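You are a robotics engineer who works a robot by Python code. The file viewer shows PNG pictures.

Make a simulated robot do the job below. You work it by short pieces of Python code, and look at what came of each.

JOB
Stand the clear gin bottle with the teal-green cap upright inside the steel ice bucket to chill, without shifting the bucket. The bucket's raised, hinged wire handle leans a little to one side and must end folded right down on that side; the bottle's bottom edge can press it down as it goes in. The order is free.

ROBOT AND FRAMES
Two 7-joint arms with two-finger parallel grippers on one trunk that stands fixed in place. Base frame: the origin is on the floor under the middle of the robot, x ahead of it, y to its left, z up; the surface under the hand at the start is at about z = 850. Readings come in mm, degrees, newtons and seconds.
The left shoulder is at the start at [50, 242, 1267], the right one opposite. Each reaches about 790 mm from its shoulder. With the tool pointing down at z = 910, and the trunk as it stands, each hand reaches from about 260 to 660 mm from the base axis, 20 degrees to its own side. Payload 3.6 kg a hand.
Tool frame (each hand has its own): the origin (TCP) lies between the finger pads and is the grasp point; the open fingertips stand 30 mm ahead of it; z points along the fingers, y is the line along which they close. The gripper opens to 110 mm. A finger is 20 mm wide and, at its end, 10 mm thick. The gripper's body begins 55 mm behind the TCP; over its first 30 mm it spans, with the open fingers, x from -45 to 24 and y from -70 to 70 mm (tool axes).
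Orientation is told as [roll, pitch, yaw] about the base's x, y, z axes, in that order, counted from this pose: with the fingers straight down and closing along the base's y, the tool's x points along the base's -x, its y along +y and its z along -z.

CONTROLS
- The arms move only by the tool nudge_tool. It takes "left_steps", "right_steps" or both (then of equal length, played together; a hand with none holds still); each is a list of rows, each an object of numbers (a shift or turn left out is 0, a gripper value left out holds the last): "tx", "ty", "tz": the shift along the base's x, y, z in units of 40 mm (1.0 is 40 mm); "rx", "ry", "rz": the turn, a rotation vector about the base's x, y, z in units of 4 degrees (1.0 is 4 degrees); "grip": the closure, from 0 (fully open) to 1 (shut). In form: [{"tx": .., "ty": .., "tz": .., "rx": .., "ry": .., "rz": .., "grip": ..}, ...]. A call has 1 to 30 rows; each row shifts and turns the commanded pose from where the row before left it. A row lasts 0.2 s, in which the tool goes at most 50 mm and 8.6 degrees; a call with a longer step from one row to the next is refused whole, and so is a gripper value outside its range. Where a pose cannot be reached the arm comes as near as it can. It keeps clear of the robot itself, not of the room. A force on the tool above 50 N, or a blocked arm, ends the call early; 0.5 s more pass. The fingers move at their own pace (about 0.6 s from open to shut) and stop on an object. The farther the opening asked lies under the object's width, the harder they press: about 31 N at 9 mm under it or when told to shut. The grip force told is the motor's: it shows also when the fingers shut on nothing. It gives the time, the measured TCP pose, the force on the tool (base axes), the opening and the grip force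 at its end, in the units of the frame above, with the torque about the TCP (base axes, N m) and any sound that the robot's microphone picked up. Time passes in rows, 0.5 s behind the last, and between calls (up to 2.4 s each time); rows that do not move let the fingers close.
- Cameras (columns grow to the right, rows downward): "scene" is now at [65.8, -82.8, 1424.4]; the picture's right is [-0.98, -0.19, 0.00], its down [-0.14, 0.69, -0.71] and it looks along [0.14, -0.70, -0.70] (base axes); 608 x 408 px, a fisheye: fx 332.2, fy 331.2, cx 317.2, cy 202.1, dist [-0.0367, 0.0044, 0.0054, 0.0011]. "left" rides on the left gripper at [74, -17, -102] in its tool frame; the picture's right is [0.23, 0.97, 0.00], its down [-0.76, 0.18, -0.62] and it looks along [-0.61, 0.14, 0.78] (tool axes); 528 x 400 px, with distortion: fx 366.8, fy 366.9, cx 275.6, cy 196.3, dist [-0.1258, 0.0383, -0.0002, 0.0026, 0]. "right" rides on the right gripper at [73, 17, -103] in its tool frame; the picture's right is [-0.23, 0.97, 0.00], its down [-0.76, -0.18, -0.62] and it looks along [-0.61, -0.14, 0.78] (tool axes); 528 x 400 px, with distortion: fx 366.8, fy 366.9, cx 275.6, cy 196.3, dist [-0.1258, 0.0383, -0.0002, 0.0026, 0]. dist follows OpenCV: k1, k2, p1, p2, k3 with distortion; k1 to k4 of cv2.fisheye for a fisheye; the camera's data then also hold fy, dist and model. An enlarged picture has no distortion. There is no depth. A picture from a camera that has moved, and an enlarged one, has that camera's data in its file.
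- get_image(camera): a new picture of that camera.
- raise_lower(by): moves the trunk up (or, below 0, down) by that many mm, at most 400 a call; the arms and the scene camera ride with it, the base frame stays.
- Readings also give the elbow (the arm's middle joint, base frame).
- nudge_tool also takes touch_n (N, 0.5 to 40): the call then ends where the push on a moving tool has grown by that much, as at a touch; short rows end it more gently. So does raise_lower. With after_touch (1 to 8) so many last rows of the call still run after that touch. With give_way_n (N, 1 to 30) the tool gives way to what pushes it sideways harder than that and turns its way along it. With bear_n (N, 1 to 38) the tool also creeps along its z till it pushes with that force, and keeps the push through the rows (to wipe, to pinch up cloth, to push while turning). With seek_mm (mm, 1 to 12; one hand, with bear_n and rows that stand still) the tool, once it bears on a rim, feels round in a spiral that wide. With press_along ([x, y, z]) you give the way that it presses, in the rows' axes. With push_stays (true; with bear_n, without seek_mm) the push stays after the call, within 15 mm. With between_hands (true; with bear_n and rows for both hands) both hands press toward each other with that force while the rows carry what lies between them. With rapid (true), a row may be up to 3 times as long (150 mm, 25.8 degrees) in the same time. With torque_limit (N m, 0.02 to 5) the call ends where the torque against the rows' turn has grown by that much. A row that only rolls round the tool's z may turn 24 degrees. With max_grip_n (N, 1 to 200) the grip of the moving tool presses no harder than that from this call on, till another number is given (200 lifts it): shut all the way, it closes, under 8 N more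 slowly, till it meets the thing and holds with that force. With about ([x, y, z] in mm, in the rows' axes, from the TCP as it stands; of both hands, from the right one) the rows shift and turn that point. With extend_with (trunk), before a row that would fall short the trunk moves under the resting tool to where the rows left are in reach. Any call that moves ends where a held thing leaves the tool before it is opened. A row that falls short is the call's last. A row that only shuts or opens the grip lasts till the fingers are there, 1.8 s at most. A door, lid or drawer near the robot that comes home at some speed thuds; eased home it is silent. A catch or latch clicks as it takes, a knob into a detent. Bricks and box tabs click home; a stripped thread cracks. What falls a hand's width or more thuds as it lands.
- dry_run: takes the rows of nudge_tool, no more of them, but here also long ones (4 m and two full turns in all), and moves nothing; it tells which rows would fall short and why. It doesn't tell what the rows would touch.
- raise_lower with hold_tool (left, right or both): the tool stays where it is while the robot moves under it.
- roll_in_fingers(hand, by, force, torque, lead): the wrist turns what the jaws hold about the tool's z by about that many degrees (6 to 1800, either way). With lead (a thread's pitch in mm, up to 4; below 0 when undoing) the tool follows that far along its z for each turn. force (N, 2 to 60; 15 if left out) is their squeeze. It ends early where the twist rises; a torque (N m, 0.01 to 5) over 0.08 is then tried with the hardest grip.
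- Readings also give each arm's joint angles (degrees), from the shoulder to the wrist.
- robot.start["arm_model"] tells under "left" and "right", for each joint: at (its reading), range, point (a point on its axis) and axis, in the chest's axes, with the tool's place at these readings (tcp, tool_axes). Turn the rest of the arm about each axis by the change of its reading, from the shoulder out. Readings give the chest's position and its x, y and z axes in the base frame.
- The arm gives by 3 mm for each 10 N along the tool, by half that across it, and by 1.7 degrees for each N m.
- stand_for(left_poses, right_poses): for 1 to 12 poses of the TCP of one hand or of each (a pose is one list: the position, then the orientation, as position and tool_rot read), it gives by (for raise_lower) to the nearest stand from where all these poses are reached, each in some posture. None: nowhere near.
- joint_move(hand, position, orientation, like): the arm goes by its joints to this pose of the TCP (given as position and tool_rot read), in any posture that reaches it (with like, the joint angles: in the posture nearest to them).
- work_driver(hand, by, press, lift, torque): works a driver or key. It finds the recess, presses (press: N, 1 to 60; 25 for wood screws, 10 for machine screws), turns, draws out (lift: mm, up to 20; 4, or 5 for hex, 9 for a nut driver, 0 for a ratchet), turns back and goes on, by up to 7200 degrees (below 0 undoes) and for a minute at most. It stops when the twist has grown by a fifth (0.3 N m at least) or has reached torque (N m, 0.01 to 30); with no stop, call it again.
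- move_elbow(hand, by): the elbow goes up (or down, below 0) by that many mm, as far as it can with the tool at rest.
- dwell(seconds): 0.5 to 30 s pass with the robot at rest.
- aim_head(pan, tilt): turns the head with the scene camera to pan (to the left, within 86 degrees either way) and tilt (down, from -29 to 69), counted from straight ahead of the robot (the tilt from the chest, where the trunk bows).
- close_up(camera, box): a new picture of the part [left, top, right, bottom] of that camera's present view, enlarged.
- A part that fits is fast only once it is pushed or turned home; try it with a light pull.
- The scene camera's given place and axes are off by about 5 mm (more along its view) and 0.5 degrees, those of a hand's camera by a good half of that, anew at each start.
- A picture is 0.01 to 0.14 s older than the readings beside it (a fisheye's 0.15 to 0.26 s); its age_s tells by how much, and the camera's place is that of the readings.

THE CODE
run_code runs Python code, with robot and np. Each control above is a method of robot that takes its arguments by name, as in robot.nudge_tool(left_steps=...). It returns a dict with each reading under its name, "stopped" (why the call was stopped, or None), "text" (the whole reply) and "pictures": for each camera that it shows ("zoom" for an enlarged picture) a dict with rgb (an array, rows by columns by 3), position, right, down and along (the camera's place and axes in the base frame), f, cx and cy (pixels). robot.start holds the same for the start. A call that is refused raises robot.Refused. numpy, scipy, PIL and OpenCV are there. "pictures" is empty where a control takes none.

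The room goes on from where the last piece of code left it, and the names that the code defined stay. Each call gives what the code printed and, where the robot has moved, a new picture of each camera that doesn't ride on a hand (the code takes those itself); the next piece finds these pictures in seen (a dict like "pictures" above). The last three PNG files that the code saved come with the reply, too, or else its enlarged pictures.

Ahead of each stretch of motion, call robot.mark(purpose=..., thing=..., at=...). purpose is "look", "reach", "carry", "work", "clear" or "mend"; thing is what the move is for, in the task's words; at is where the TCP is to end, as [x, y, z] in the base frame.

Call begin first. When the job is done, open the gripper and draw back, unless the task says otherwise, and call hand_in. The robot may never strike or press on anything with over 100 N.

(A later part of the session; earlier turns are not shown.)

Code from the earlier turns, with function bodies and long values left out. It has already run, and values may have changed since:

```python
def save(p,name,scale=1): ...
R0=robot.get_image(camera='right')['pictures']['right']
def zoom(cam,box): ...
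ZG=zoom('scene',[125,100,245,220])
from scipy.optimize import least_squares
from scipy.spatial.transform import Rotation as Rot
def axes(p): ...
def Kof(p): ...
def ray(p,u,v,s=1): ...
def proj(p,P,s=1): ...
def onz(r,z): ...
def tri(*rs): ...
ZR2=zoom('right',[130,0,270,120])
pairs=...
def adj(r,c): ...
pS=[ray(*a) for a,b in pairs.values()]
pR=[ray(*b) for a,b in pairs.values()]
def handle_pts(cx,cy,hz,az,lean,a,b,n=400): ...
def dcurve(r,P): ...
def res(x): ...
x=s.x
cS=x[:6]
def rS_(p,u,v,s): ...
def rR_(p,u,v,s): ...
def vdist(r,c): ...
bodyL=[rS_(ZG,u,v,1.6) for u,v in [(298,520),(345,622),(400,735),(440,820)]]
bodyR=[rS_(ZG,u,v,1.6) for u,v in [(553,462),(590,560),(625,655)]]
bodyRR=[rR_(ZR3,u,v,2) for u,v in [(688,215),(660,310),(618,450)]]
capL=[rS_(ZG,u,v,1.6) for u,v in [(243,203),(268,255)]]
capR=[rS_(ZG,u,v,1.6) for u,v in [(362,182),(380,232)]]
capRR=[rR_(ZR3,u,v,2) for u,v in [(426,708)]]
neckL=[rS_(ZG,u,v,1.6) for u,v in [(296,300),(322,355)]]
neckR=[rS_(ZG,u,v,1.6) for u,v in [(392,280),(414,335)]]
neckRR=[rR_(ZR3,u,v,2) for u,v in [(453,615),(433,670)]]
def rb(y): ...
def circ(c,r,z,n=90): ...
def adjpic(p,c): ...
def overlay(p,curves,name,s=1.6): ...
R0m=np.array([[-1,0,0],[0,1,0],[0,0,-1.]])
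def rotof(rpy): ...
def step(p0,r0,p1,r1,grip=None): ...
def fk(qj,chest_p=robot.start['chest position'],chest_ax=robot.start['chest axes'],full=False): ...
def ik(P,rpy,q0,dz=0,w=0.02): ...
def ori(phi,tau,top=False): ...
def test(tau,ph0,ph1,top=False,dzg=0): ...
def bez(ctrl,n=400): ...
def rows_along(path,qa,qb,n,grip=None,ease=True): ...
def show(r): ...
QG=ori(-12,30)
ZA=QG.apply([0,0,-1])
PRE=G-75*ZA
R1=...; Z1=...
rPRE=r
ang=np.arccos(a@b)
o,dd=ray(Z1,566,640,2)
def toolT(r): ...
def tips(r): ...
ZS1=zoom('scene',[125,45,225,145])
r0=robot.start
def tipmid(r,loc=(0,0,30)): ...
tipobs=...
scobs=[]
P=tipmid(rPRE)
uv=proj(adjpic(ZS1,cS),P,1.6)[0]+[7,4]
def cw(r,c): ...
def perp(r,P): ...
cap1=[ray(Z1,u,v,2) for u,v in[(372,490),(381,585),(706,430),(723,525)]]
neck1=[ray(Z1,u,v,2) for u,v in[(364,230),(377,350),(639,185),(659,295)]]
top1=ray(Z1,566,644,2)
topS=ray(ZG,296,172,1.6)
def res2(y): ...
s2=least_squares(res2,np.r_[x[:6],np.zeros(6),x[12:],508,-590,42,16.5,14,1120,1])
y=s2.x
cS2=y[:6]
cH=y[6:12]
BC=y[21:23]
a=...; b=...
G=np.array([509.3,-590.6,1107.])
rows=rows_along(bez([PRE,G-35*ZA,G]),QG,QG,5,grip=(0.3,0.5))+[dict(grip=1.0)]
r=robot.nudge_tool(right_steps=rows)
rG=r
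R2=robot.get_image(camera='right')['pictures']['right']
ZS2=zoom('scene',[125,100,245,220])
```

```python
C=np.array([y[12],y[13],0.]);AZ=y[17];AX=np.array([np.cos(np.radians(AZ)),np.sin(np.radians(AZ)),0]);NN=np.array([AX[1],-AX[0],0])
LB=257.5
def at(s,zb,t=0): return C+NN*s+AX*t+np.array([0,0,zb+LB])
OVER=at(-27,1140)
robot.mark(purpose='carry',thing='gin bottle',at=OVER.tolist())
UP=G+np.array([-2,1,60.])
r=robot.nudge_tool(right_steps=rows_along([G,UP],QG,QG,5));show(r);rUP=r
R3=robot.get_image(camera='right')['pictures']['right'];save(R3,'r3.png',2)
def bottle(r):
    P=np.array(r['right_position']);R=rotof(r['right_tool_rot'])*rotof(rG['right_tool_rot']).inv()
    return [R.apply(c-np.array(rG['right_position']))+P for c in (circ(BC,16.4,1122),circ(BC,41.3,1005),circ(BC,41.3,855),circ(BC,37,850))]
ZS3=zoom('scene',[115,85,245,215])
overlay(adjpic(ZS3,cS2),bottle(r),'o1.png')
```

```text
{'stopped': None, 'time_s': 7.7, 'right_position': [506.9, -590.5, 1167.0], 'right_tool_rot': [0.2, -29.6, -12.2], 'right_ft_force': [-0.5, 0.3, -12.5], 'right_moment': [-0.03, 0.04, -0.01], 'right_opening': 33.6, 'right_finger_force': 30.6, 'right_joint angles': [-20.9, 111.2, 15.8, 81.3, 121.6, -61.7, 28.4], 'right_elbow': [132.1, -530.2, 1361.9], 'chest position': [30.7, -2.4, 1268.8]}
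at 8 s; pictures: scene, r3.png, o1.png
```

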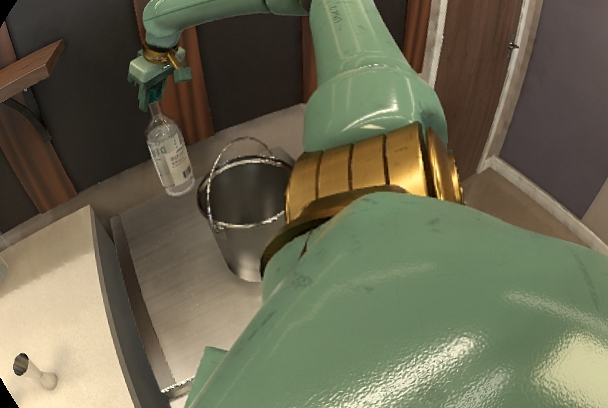

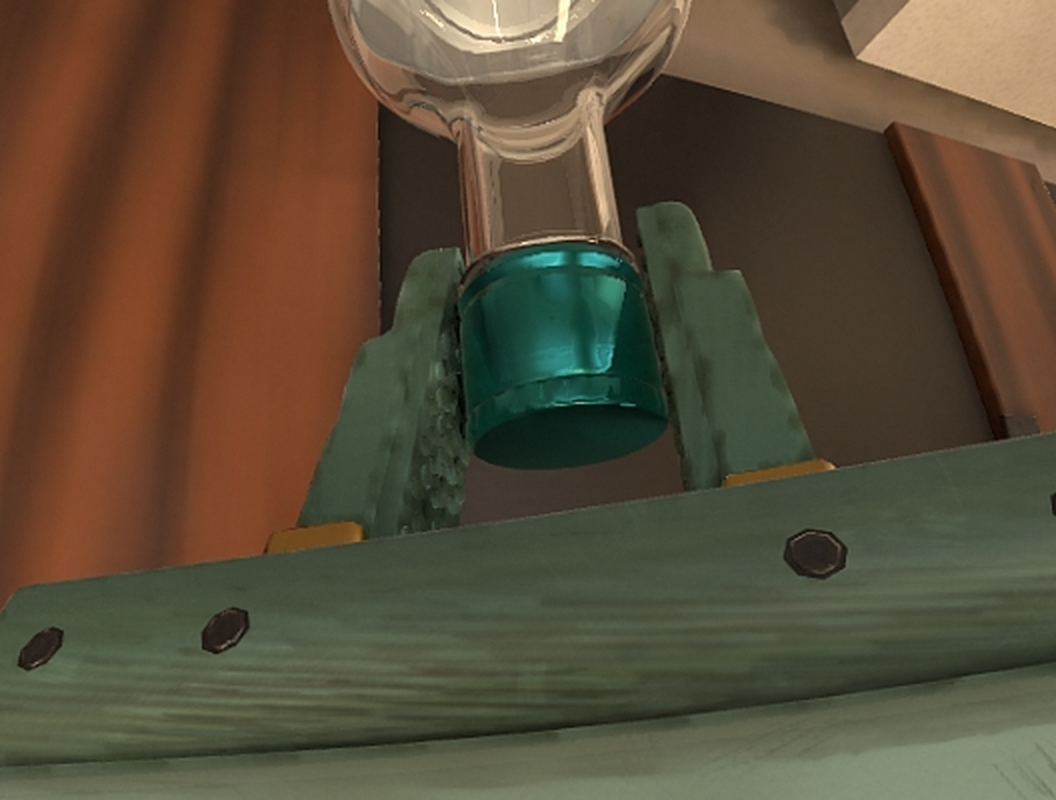

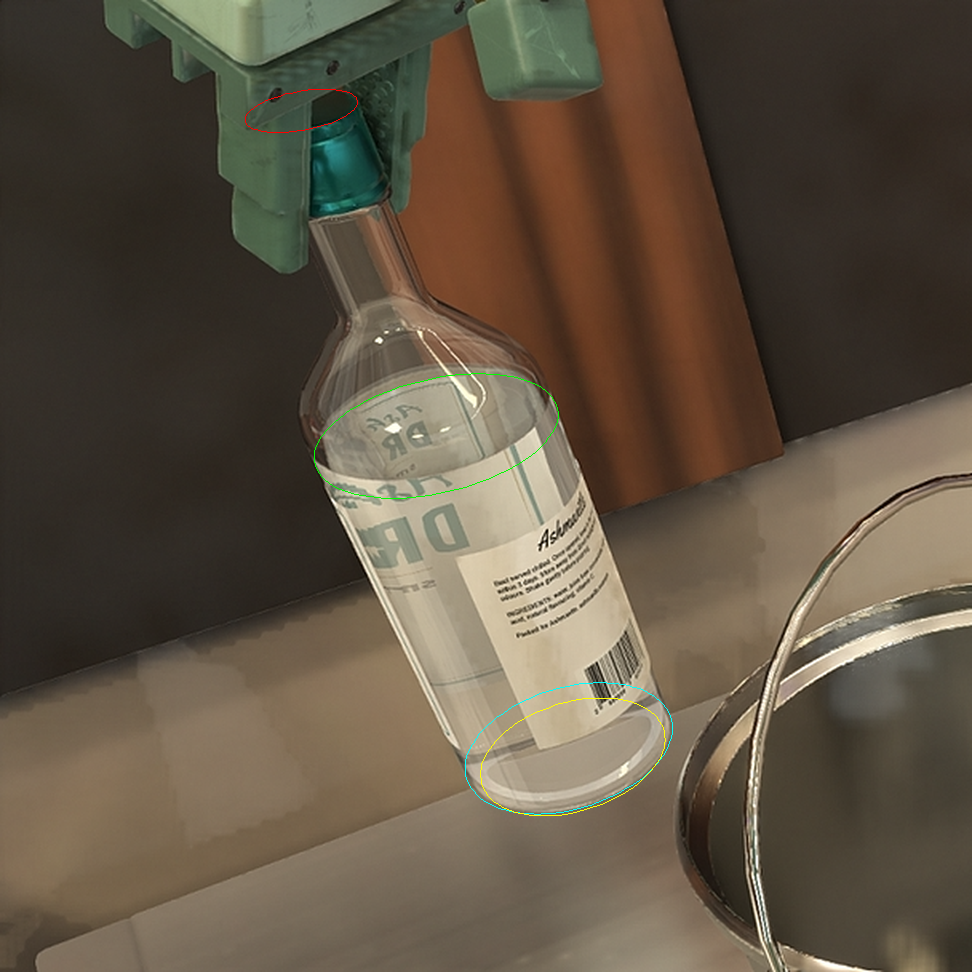

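```python
RZ,RR,HZ,LEAN,HA,HB=y[14],y[15],y[16],y[18],y[19],y[20]
def H(lean,n=100): return handle_pts(C[0],C[1],HZ,AZ,lean,HA,HB,n)
OBS=np.r_[H(LEAN),circ(C,RR,RZ)]
def clearance(P,OBS=OBS):
    dr=np.maximum(np.linalg.norm(OBS[:,:2]-P[:2],axis=1)-41.5,0);dz=np.maximum(P[2]-LB-OBS[:,2],0)
    return np.hypot(dr,dz).min()-2.5
OVER=at(-27,1136)
path=bez([UP,[490,-582,1340],[400,-525,1410],OVER])
print('min clearance',min(clearance(p) for p in path),'max z',path[:,2].max())
rows=rows_along(path,QG,QG,18)
rest=[];p=OVER
for w in [at(-27,1102),at(10,1088),at(40,1066),at(68,1060),at(68,1034),at(68,1042),at(0,1042),at(0,850),at(0,850)-60*ZA]:
    rest.append(step(p,QG,w,QG));p=w
d=robot.dry_run(right_steps=rows+rest);print(d['text'])
if 'every row' in d['text'] and min(clearance(p) for p in path)>14:
    r=robot.nudge_tool(right_steps=rows);show(r);rOV=r
    R4=robot.get_image(camera='right')['pictures']['right'];save(R4,'r4.png',2)
    ZS4=zoom('scene',[165,90,325,250])
    overlay(adjpic(ZS4,cS2),bottle(r)[1:]+[H(LEAN),circ(C,RR,RZ)],'o1.png')
```

```text
min clearance 16.486284050738988 max z 1395.846290897311
every row is in reach
{'stopped': None, 'time_s': 11.6, 'right_position': [239.7, -482.2, 1394.0], 'right_tool_rot': [0.2, -29.8, -12.1], 'right_ft_force': [0.2, 0.2, -10.8], 'right_moment': [-0.01, 0.08, -0.04], 'right_opening': 33.5, 'right_finger_force': 31.4, 'right_joint angles': [60.5, 129.6, -14.1, 113.5, 159.8, -112.1, 56.5], 'right_elbow': [-93.2, -486.8, 1400.9], 'chest position': [30.2, -2.1, 1268.6]}
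at 12 s; pictures: scene, r4.png, o1.png
```

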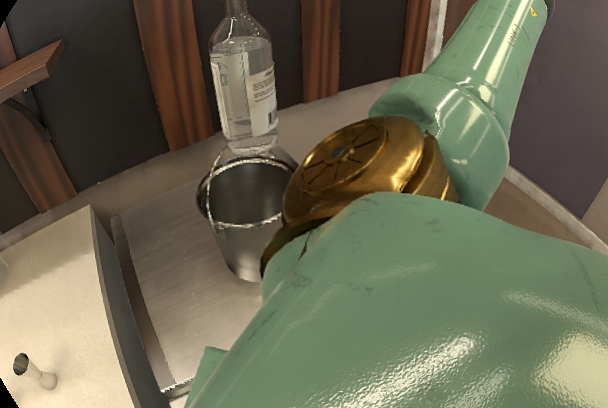

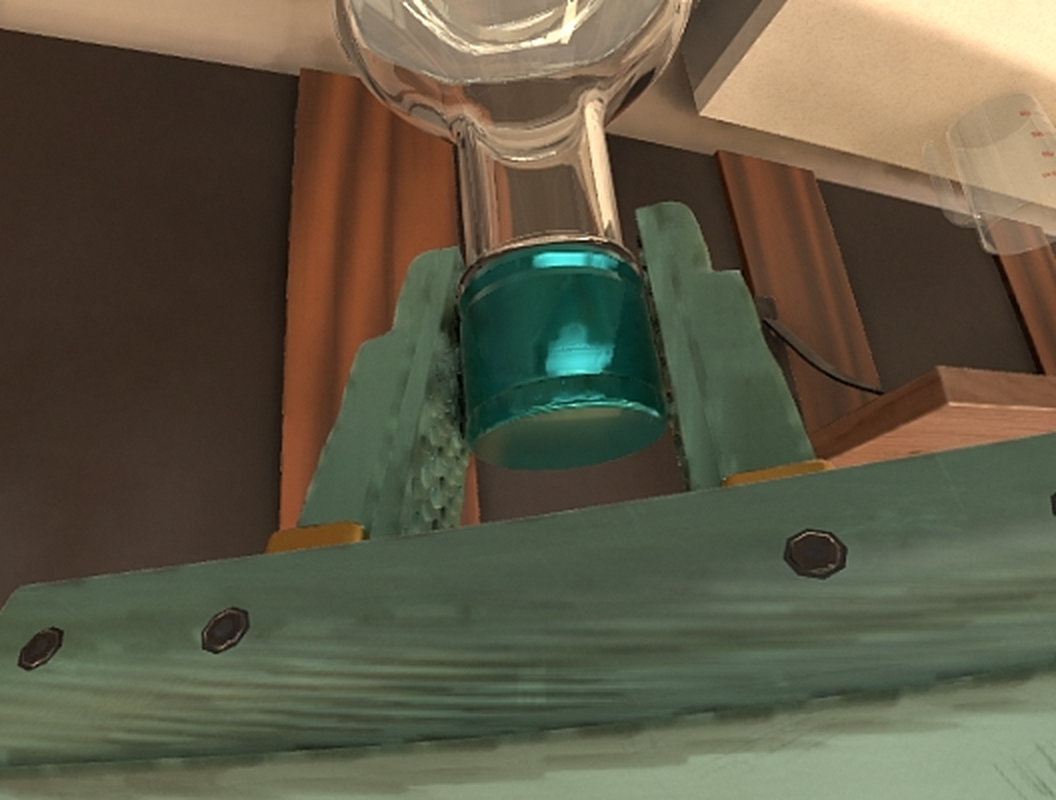

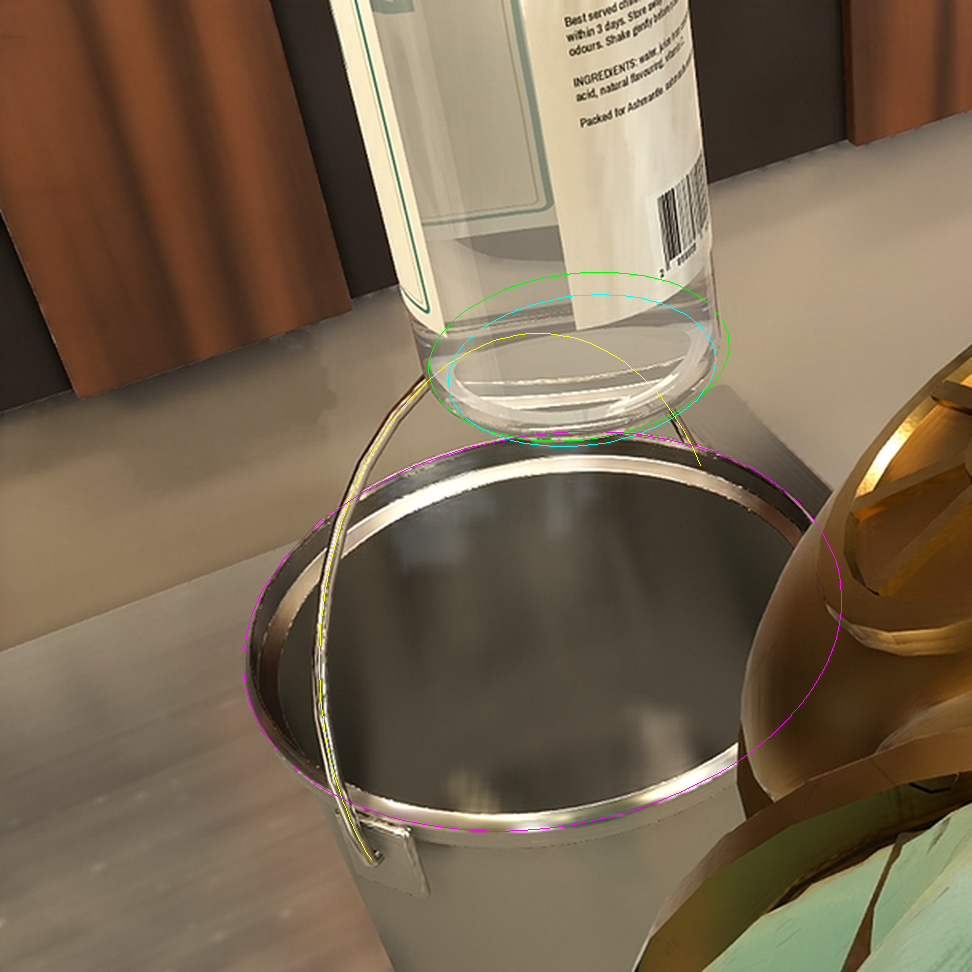

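```python
def arcpt(th,under=14): return at(HB*np.sin(np.radians(th))-47,HZ+HB*np.cos(np.radians(th))-under)
path=np.r_[bez([OVER,at(-27,1104),at(-27,1102),arcpt(18)],50),[arcpt(t) for t in np.linspace(19,42,24)]]
robot.mark(purpose='work',thing="bucket's wire handle",at=path[-1].tolist())
r=robot.nudge_tool(right_steps=rows_along(path,QG,QG,17,ease=False),touch_n=4);show(r);print([l for l in r['text'].split('\n') if not l.startswith(('left','right','chest','head','trunk'))])
CUR=path[-1]
def look(r,leans,name='o1.png',box=[165,110,305,250]):
    Z=zoom('scene',box);save(Z,'plain.png',1.6)
    overlay(adjpic(Z,cS2),bottle(r)[2:]+[circ(C,RR,RZ)]+[H(l) for l in leans],name);return Z
ZS5=look(r,[42,60])
```

```text
{'stopped': None, 'time_s': 15.7, 'right_position': [286.6, -492.6, 1339.4], 'right_tool_rot': [0.2, -29.8, -12.1], 'right_ft_force': [0.2, -0.3, -11.3], 'right_moment': [0.03, 0.05, 0.0], 'right_opening': 33.5, 'right_finger_force': 31.2, 'right_joint angles': [62.1, 120.3, -21.3, 117.9, 146.0, -106.1, 58.5], 'right_elbow': [-59.7, -515.5, 1370.2], 'chest position': [30.4, -2.2, 1268.6]}
['time_s: 15.7']
at 16 s; pictures: scene, plain.png, o1.png
```

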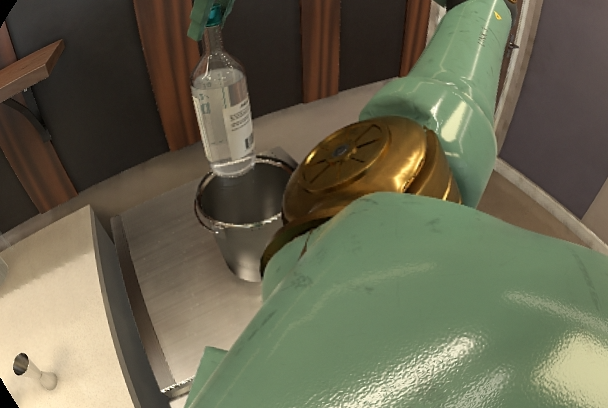

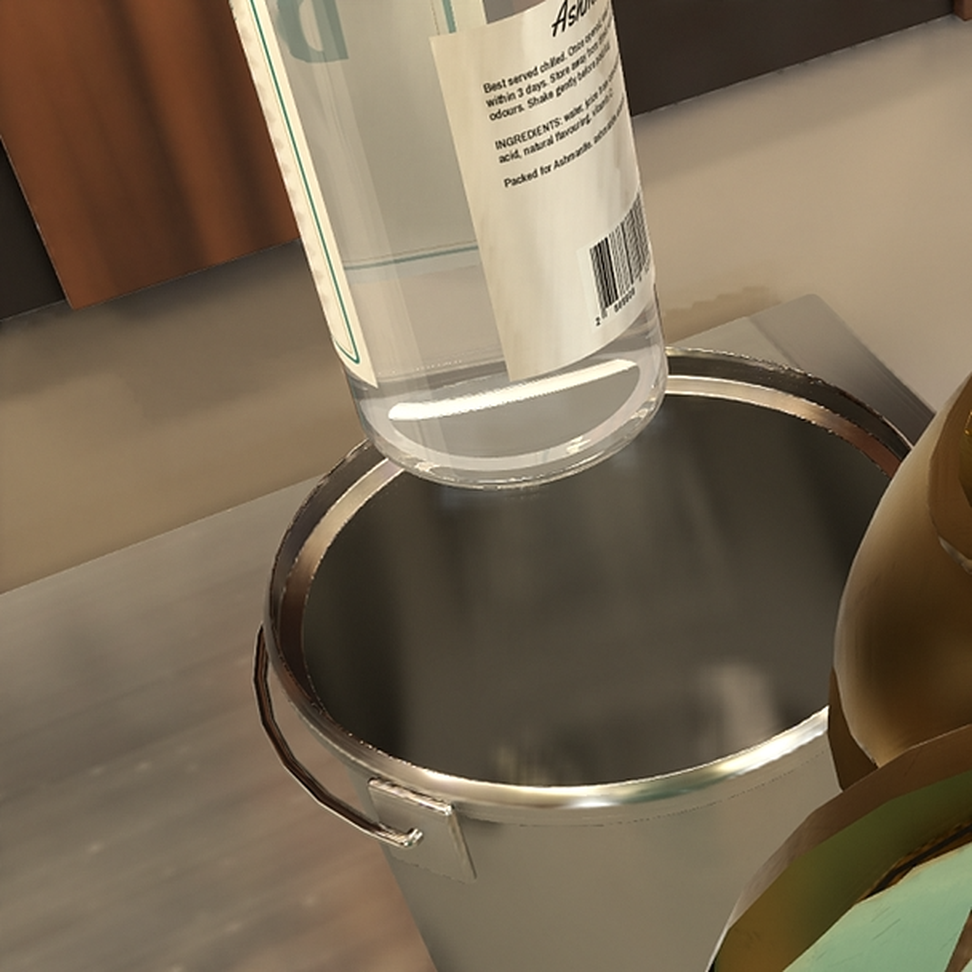

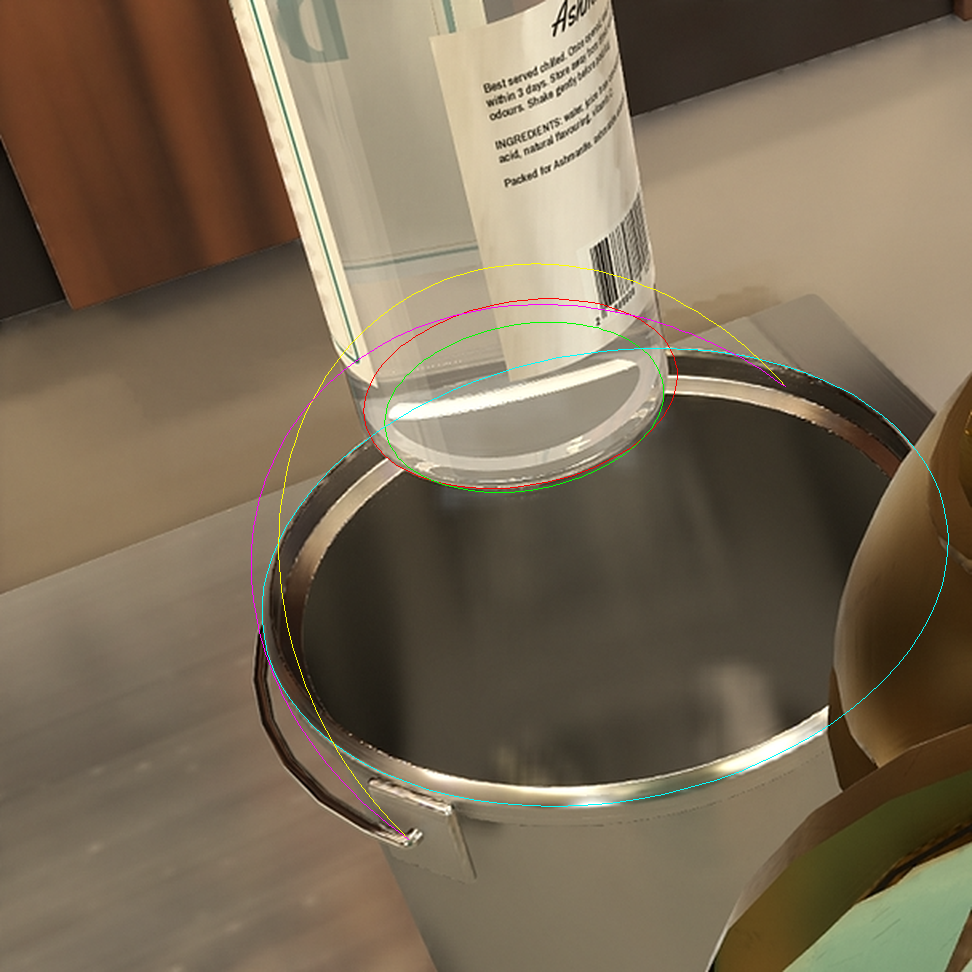

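```python
Z=zoom('scene',[180,180,250,250])
overlay(adjpic(Z,cS2),[H(l) for l in (90,100,110,120)],'o1.png');save(Z,'plain.png',1.6)
obs=[adj(ray(ZS5,u,v,1.6),cS2) for u,v in[(261,665),(268,718),(290,762),(325,800),(365,825),(405,839)]]
for l in range(85,130,5): print(l,np.array([dcurve(o,H(l)) for o in obs]),np.array([dcurve(o,handle_pts(C[0],C[1],HZ,AZ,l,HA,HA)) for o in obs]))
```

```text
85 [-1.4  0.7  1.8  2.3  1.7  0.4] [-3.2 -0.4  1.3  2.1  1.7  0.4]
90 [-0.4  0.5  1.   1.5  1.2  0.4] [-2.3 -0.8  0.4  1.2  1.2  0.3]
95 [1.8 0.9 0.4 0.6 0.7 0.3] [-0.3 -0.6 -0.4  0.3  0.6  0.3]
100 [ 5.1  2.2  0.2 -0.2  0.1  0.3] [ 3.   0.6 -0.8 -0.6  0.   0.2]
105 [ 9.5  4.7  0.6 -1.  -0.6  0.2] [ 7.5  2.9 -0.6 -1.5 -0.7  0.2]
110 [15.   8.4  2.1 -1.7 -1.3  0.1] [13.2  6.7  0.7 -2.3 -1.4  0.1]
115 [21.2 13.3  5.  -1.8 -2.2  0. ] [19.7 11.7  3.5 -2.7 -2.3  0. ]
120 [28.1 19.   9.2 -0.6 -3.2 -0.1] [26.8 17.7  7.9 -1.8 -3.4 -0.1]
125 [35.4 25.5 14.6  2.6 -4.4 -0.2] [34.5 24.5 13.5  1.5 -4.6 -0.2]
at 16 s; pictures: o1.png, plain.png
```

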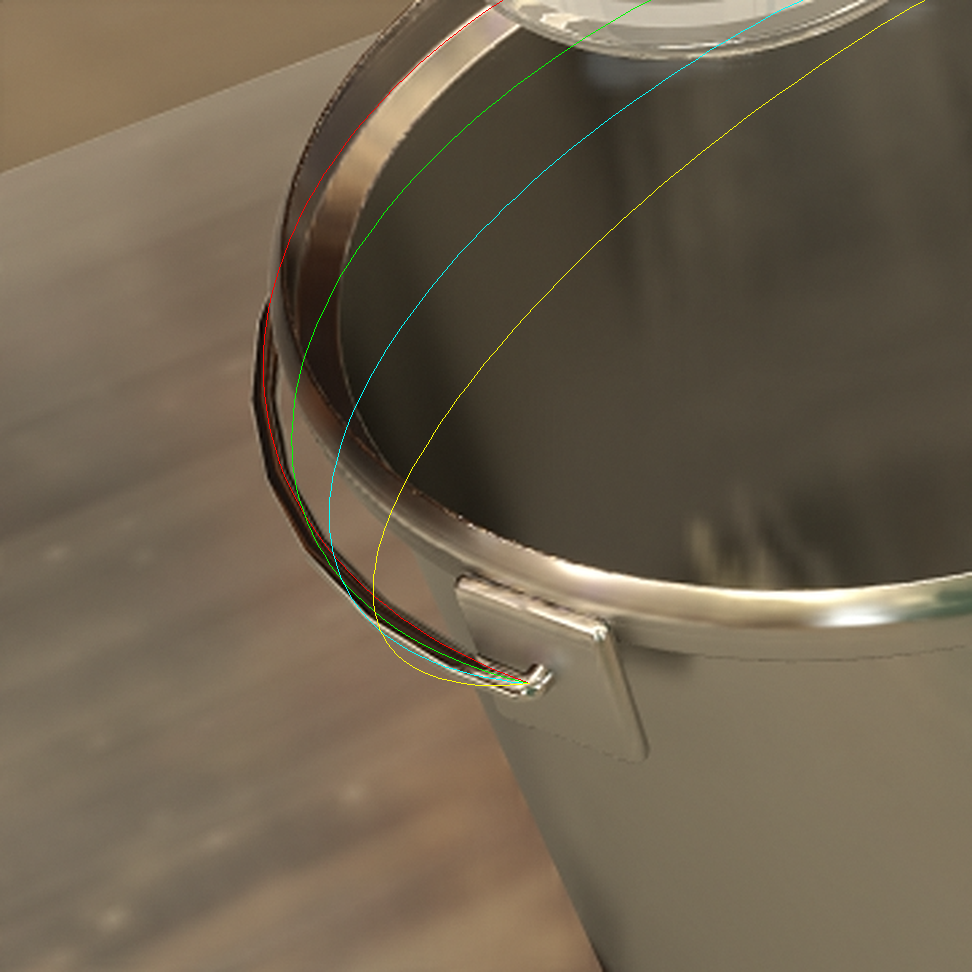

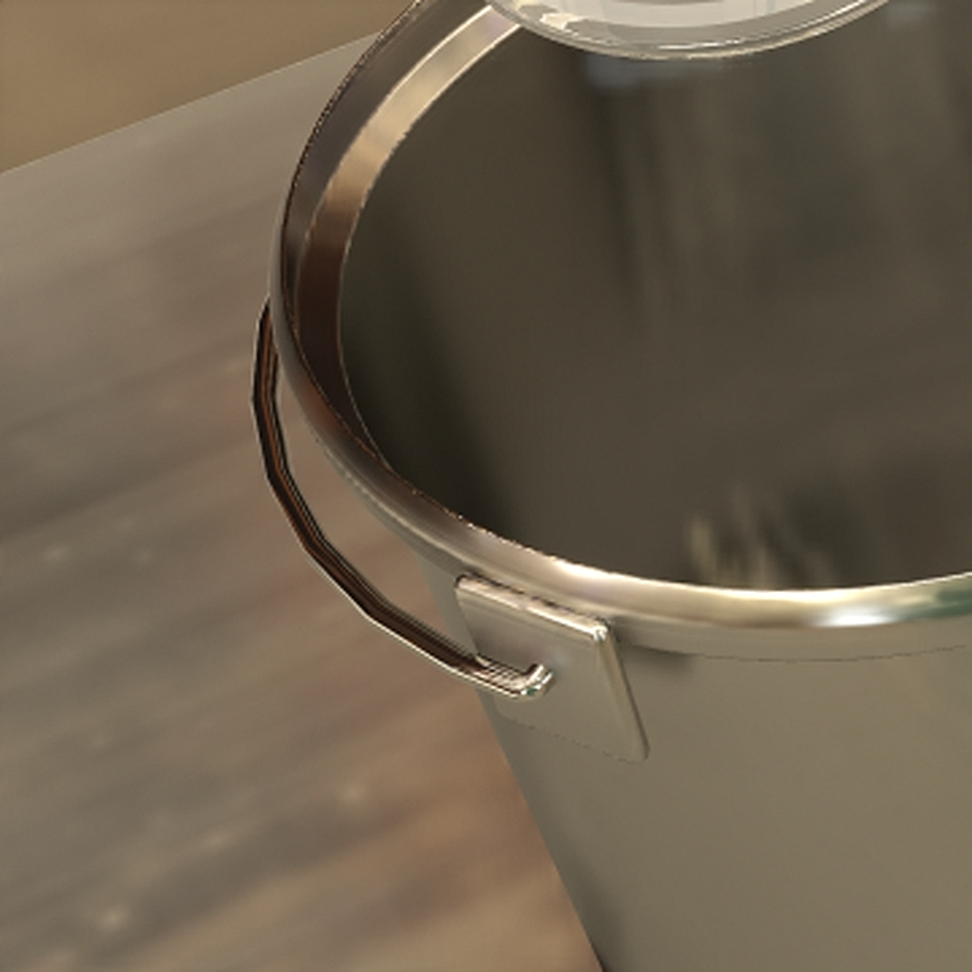

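```python
fl=[adj(ray(ZR2,u,v,2),cw(r0,cH)) for u,v in[(33,2),(105,126),(200,220),(320,289),(460,317),(600,286),(700,211),(752,132)]]
sf=least_squares(lambda v:[np.linalg.norm(onz(o,v[0])[:2]-C[:2])-v[1] for o in fl],[855,72]);print('floor z,r',sf.x,sf.fun)
LOW=at(-2,872)
rows=rows_along(bez([CUR,at(-2,1060),at(-2,1000),LOW]),QG,QG,12)
rest=[];p=LOW
for w in [at(-2,846),at(-2,850)+[-15,3,60],at(-2,850)+[-15,10,140]]:
    rest.append(step(p,QG,w,QG));p=w
d=robot.dry_run(right_steps=rows+rest);print(d['text'])
if 'every row' in d['text'] and sf.x[0]<866:
    robot.mark(purpose='carry',thing='gin bottle',at=at(-2,853).tolist())
    r=robot.nudge_tool(right_steps=rows);show(r)
    if r['stopped'] is None and r['right_ft_force'][2]<-8:
        r=robot.nudge_tool(right_steps=[dict(tz=-3/40)]*10,touch_n=7);show(r)
    R5=robot.get_image(camera='right')['pictures']['right'];save(R5,'r5.png',2)
    ZS6=look(r,[92])
```

```text
floor z,r [851.4  78.6] [ 0.4  0.5 -0.1 -0.5 -0.5 -0.2  0.2  0.2]
every row is in reach
{'stopped': None, 'time_s': 18.4, 'right_position': [263.9, -487.1, 1129.9], 'right_tool_rot': [0.2, -29.6, -12.1], 'right_ft_force': [0.1, -0.2, -11.2], 'right_moment': [0.01, 0.04, 0.0], 'right_opening': 33.2, 'right_finger_force': 30.2, 'right_joint angles': [88.1, 127.5, -79.4, 140.8, 103.8, -74.8, 49.8], 'right_elbow': [-112.7, -507.3, 1291.0], 'chest position': [30.2, -2.2, 1268.5]}
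{'stopped': "stopped in row 8 (right hand): the force on the tool changed by as much as was asked; the commanded pose now lies on the row's line, as far along as the tool got", 'time_s': 20.7, 'right_position': [263.5, -488.4, 1112.4], 'right_tool_rot': [0.2, -29.5, -12.1], 'right_ft_force': [-0.6, -0.3, -11.7], 'right_moment': [0.06, 0.06, 0.01], 'right_opening': 33.2, 'right_finger_force': 31.2, 'right_joint angles': [89.1, 127.6, -84.2, 140.9, 99.5, -72.4, 49.3], 'right_elbow': [-115.3, -508.1, 1283.8], 'chest position': [31.1, -1.8, 1268.2]}
at 21 s; pictures: scene, r5.png, plain.png, o1.png
```

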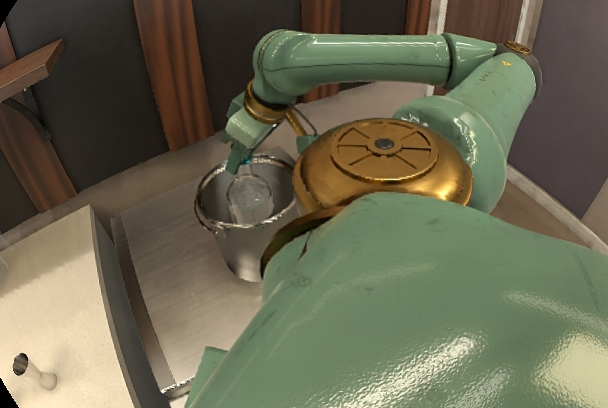

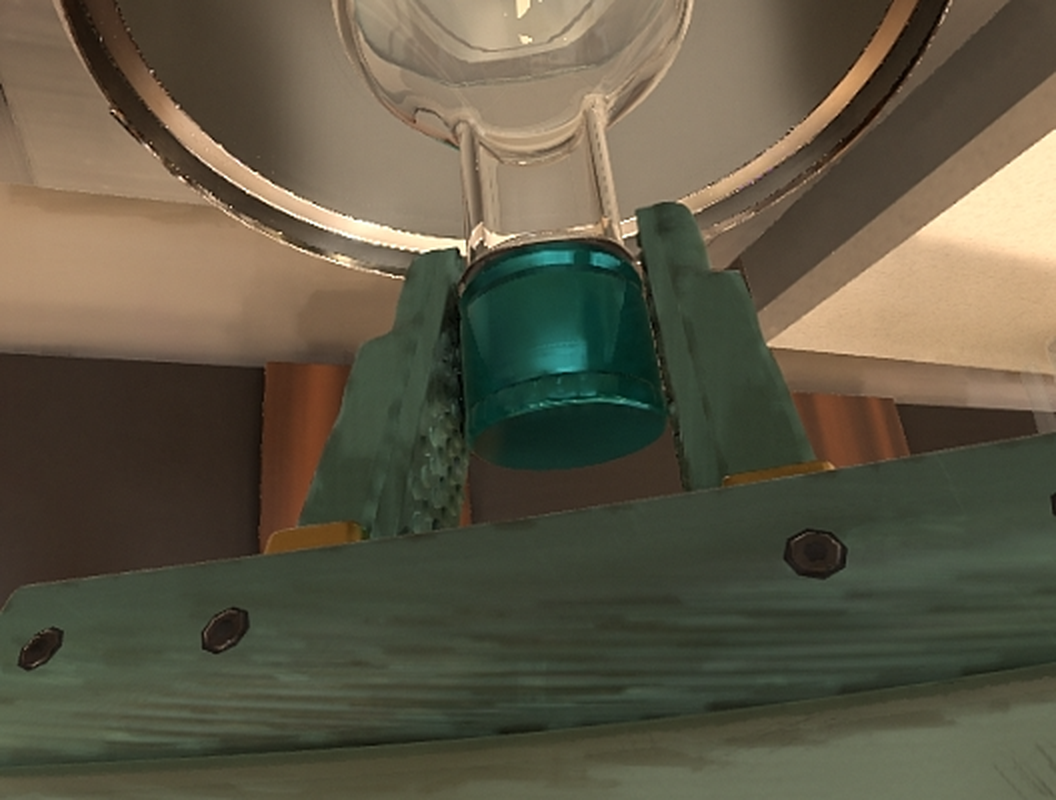

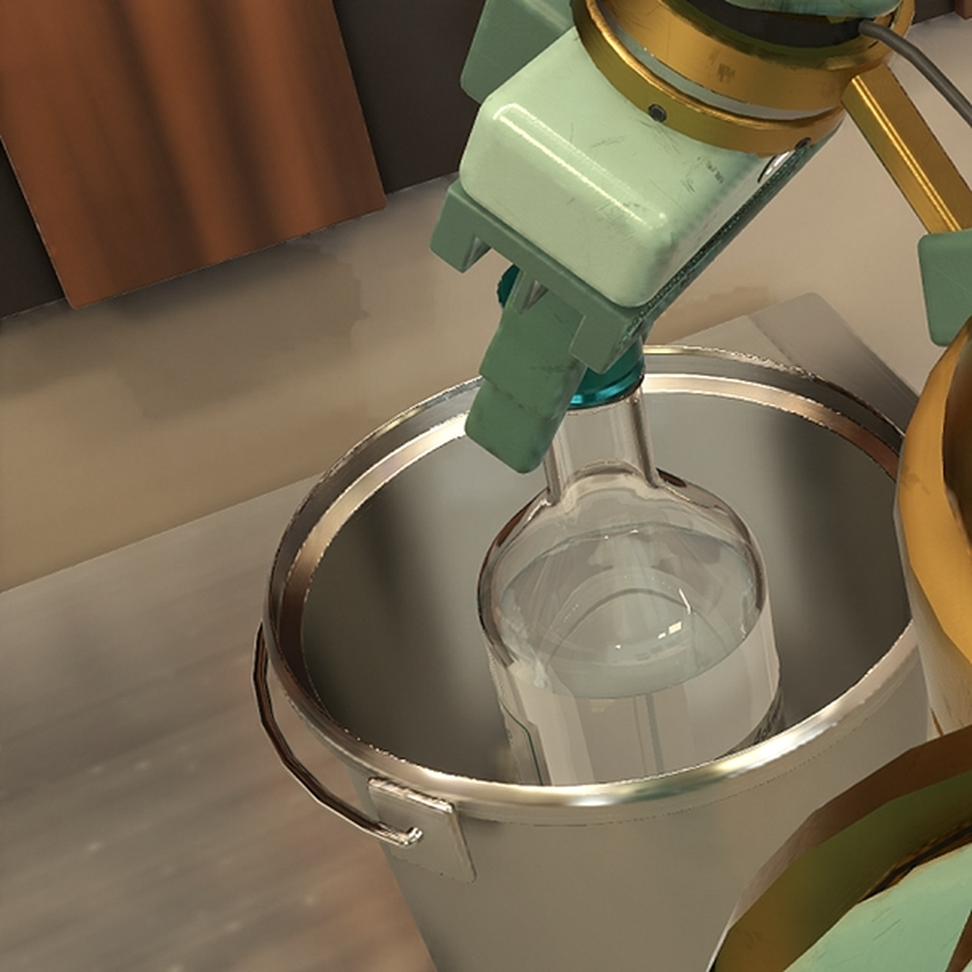

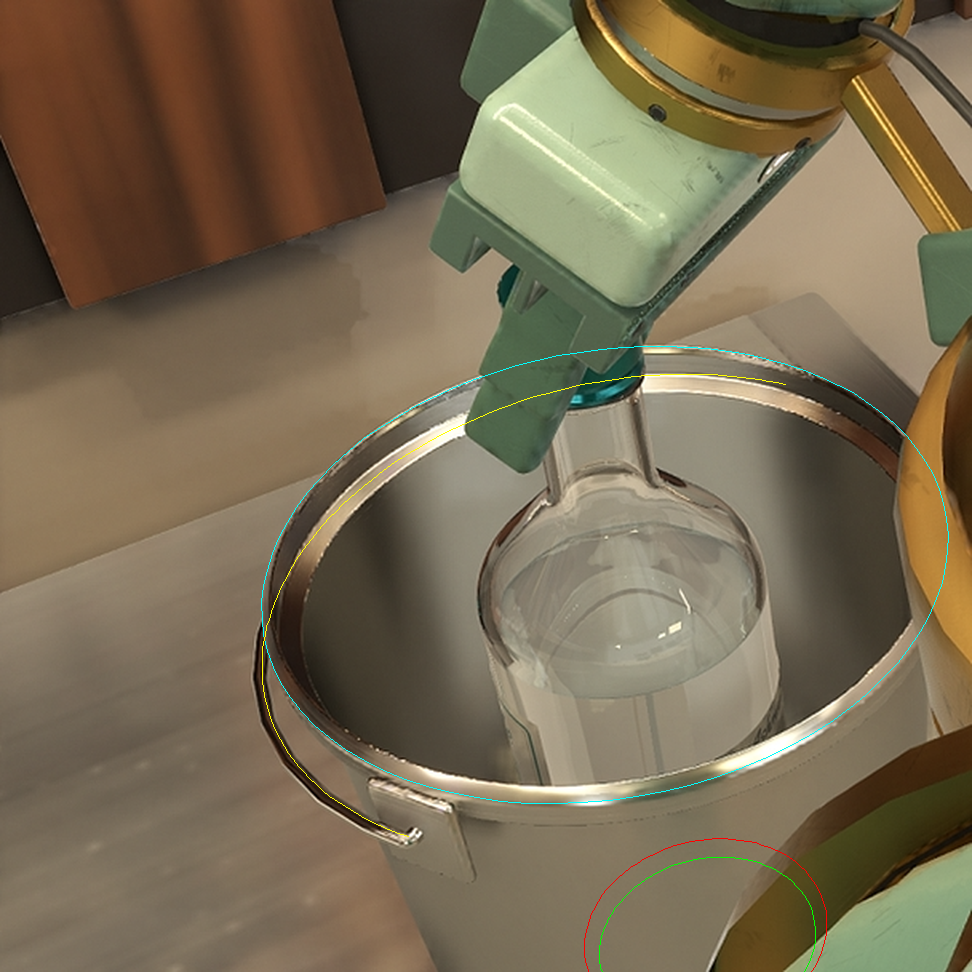

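```python
r=robot.nudge_tool(right_steps=[dict(tz=-2/40)]*2);show(r);rSET=r
```

```text
{'stopped': None, 'time_s': 21.2, 'right_position': [263.4, -488.2, 1112.4], 'right_tool_rot': [0.2, -30.0, -12.0], 'right_ft_force': [0.5, 0.6, 0.5], 'right_moment': [0.04, 0.1, -0.02], 'right_opening': 33.2, 'right_finger_force': 31.4, 'right_joint angles': [89.2, 127.7, -84.5, 140.9, 99.0, -72.0, 49.1], 'right_elbow': [-117.1, -506.7, 1287.2], 'chest position': [30.4, 0.5, 1267.9]}
at 21 s; pictures: scene
```

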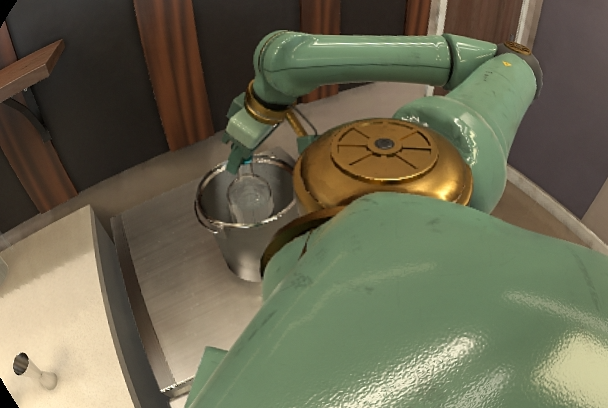

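```python
Pn=np.array(rSET['right_position'])-[0,0,4];END=np.array([262,-475,1266.]);QE=rotof([0,0,-12])
rows=[dict(grip=0.4)]+rows_along(bez([Pn,Pn+[-5,1,70],END]),QG,QE,9,grip=(0.4,0.0))
for w in rows: w['grip']=float(np.clip(w['grip'],0,1))
d=robot.dry_run(right_steps=rows);print(d['text'])
if 'every row' in d['text']:
    robot.mark(purpose='clear',thing='gin bottle',at=END.tolist())
    r=robot.nudge_tool(right_steps=rows);print(r['text'])
    R6=robot.get_image(camera='right')['pictures']['right'];save(R6,'r6.png',2)
    Bn=np.array(rSET['right_position'])[:2]
    ZS7=zoom('scene',[175,130,335,290])
    overlay(adjpic(ZS7,cS2),[circ(C,RR,RZ),H(92),circ(Bn,16.4,1126.5),circ(Bn,41.3,1005)],'o1.png')
    overlay(adjpic(R6,cw(r,cH)),[circ(C,RR,RZ),H(92),circ(Bn,16.4,1126.5),circ(Bn,41.3,1005)],'o2.png',2)
```

```text
every row is in reach
time_s: 25.3
left_position: [411.4, -29.5, 1358.7]
left_tool_rot: [0.0, 0.1, 0.1]
left_ft_force: [-0.1, -0.6, -0.3]
left_moment: [0.01, -0.01, 0.0]
left_opening: 110.2
left_finger_force: 0.0
left_joint angles: [138.2, 1.4, -98.3, 67.5, -91.1, 125.0, -157.0]
left_elbow: [279.0, 221.3, 1479.0]
right_position: [261.5, -473.7, 1265.4]
right_tool_rot: [-0.1, -0.1, -11.9]
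right_ft_force: [0.5, -0.3, -0.3]
right_moment: [-0.02, 0.02, 0.02]
right_opening: 108.5
right_finger_force: 0.1
right_joint angles: [43.6, 119.0, -19.2, 116.3, 163.1, -123.2, 69.0]
right_elbow: [-17.4, -517.5, 1394.3]
right joints allow a turn about the tool's z of: [130.0, -240.0]
trunk travel left (down, up): [-381.0, 382.0]
chest position: [30.4, 0.3, 1267.5]
chest axes: [[0.9964, 0.0001, -0.0851], [0.0, 1.0, 0.0003], [0.0851, -0.0003, 0.9964]]
head pan, tilt: [-78.9, 44.6]
at 25 s; pictures: scene, r6.png, o1.png, o2.png
```

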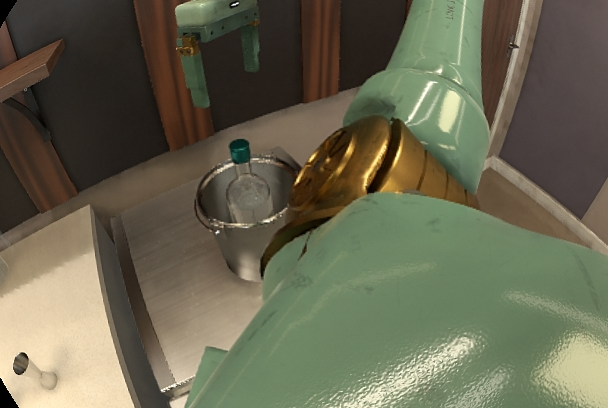

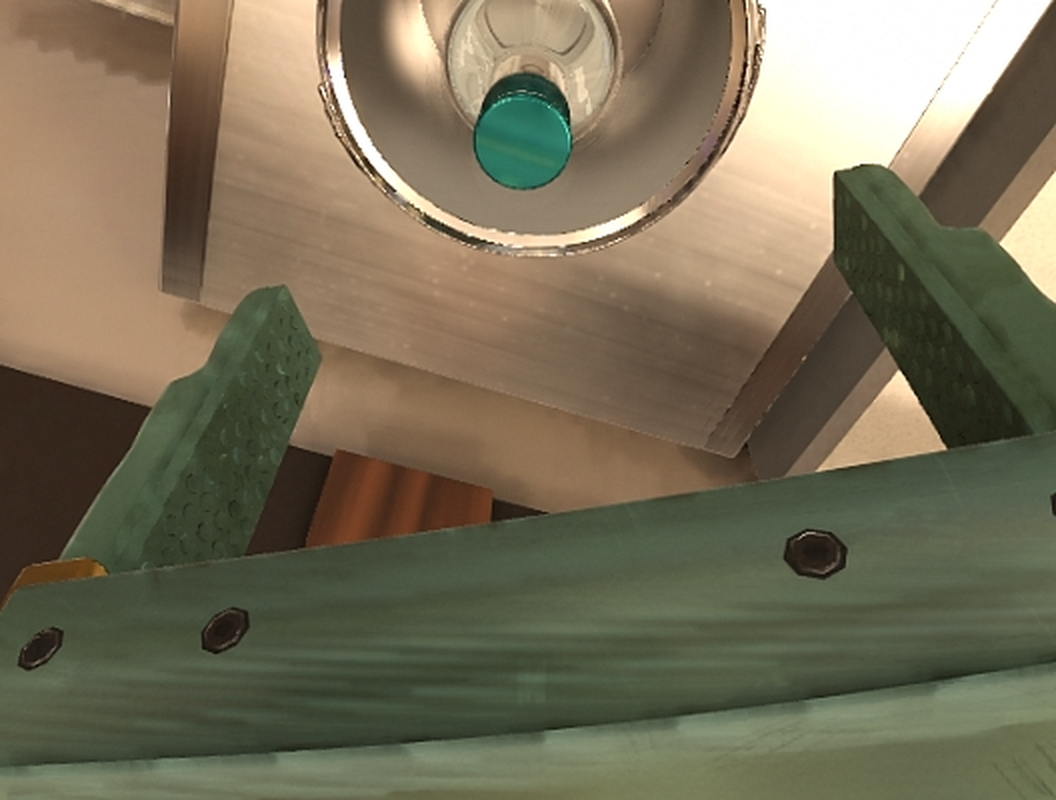

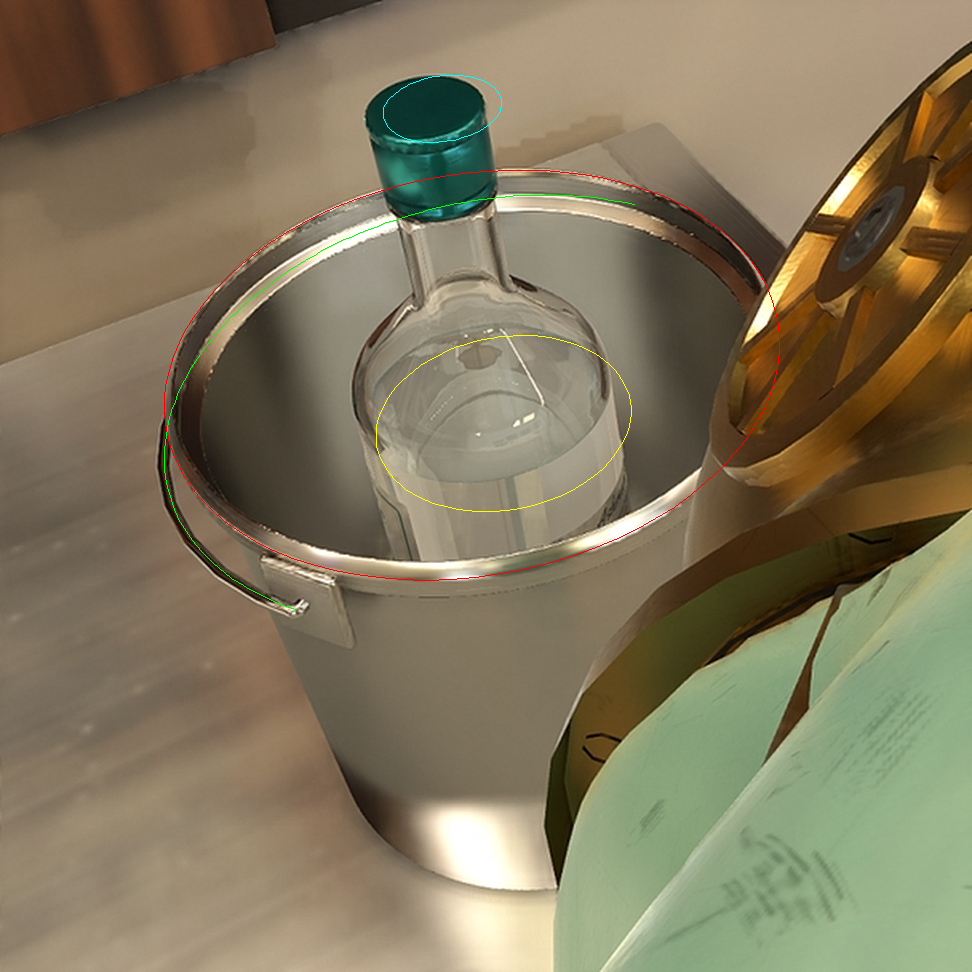

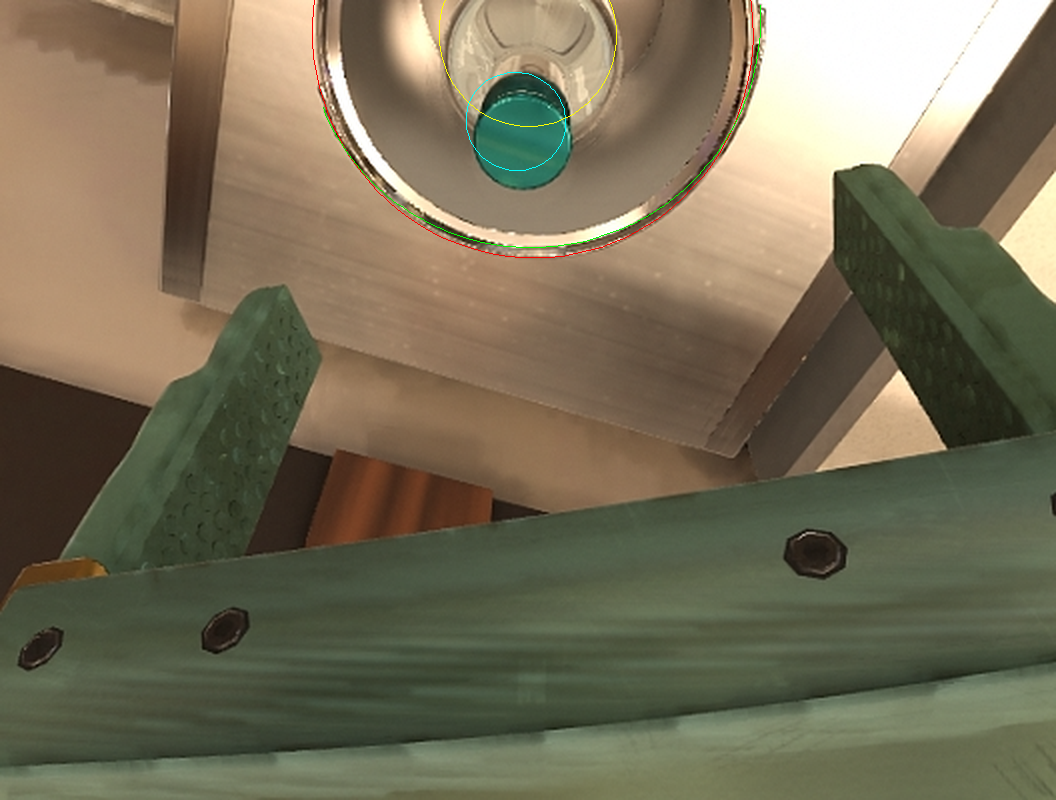

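Request:
hand_in()

```text
Handed in.
```

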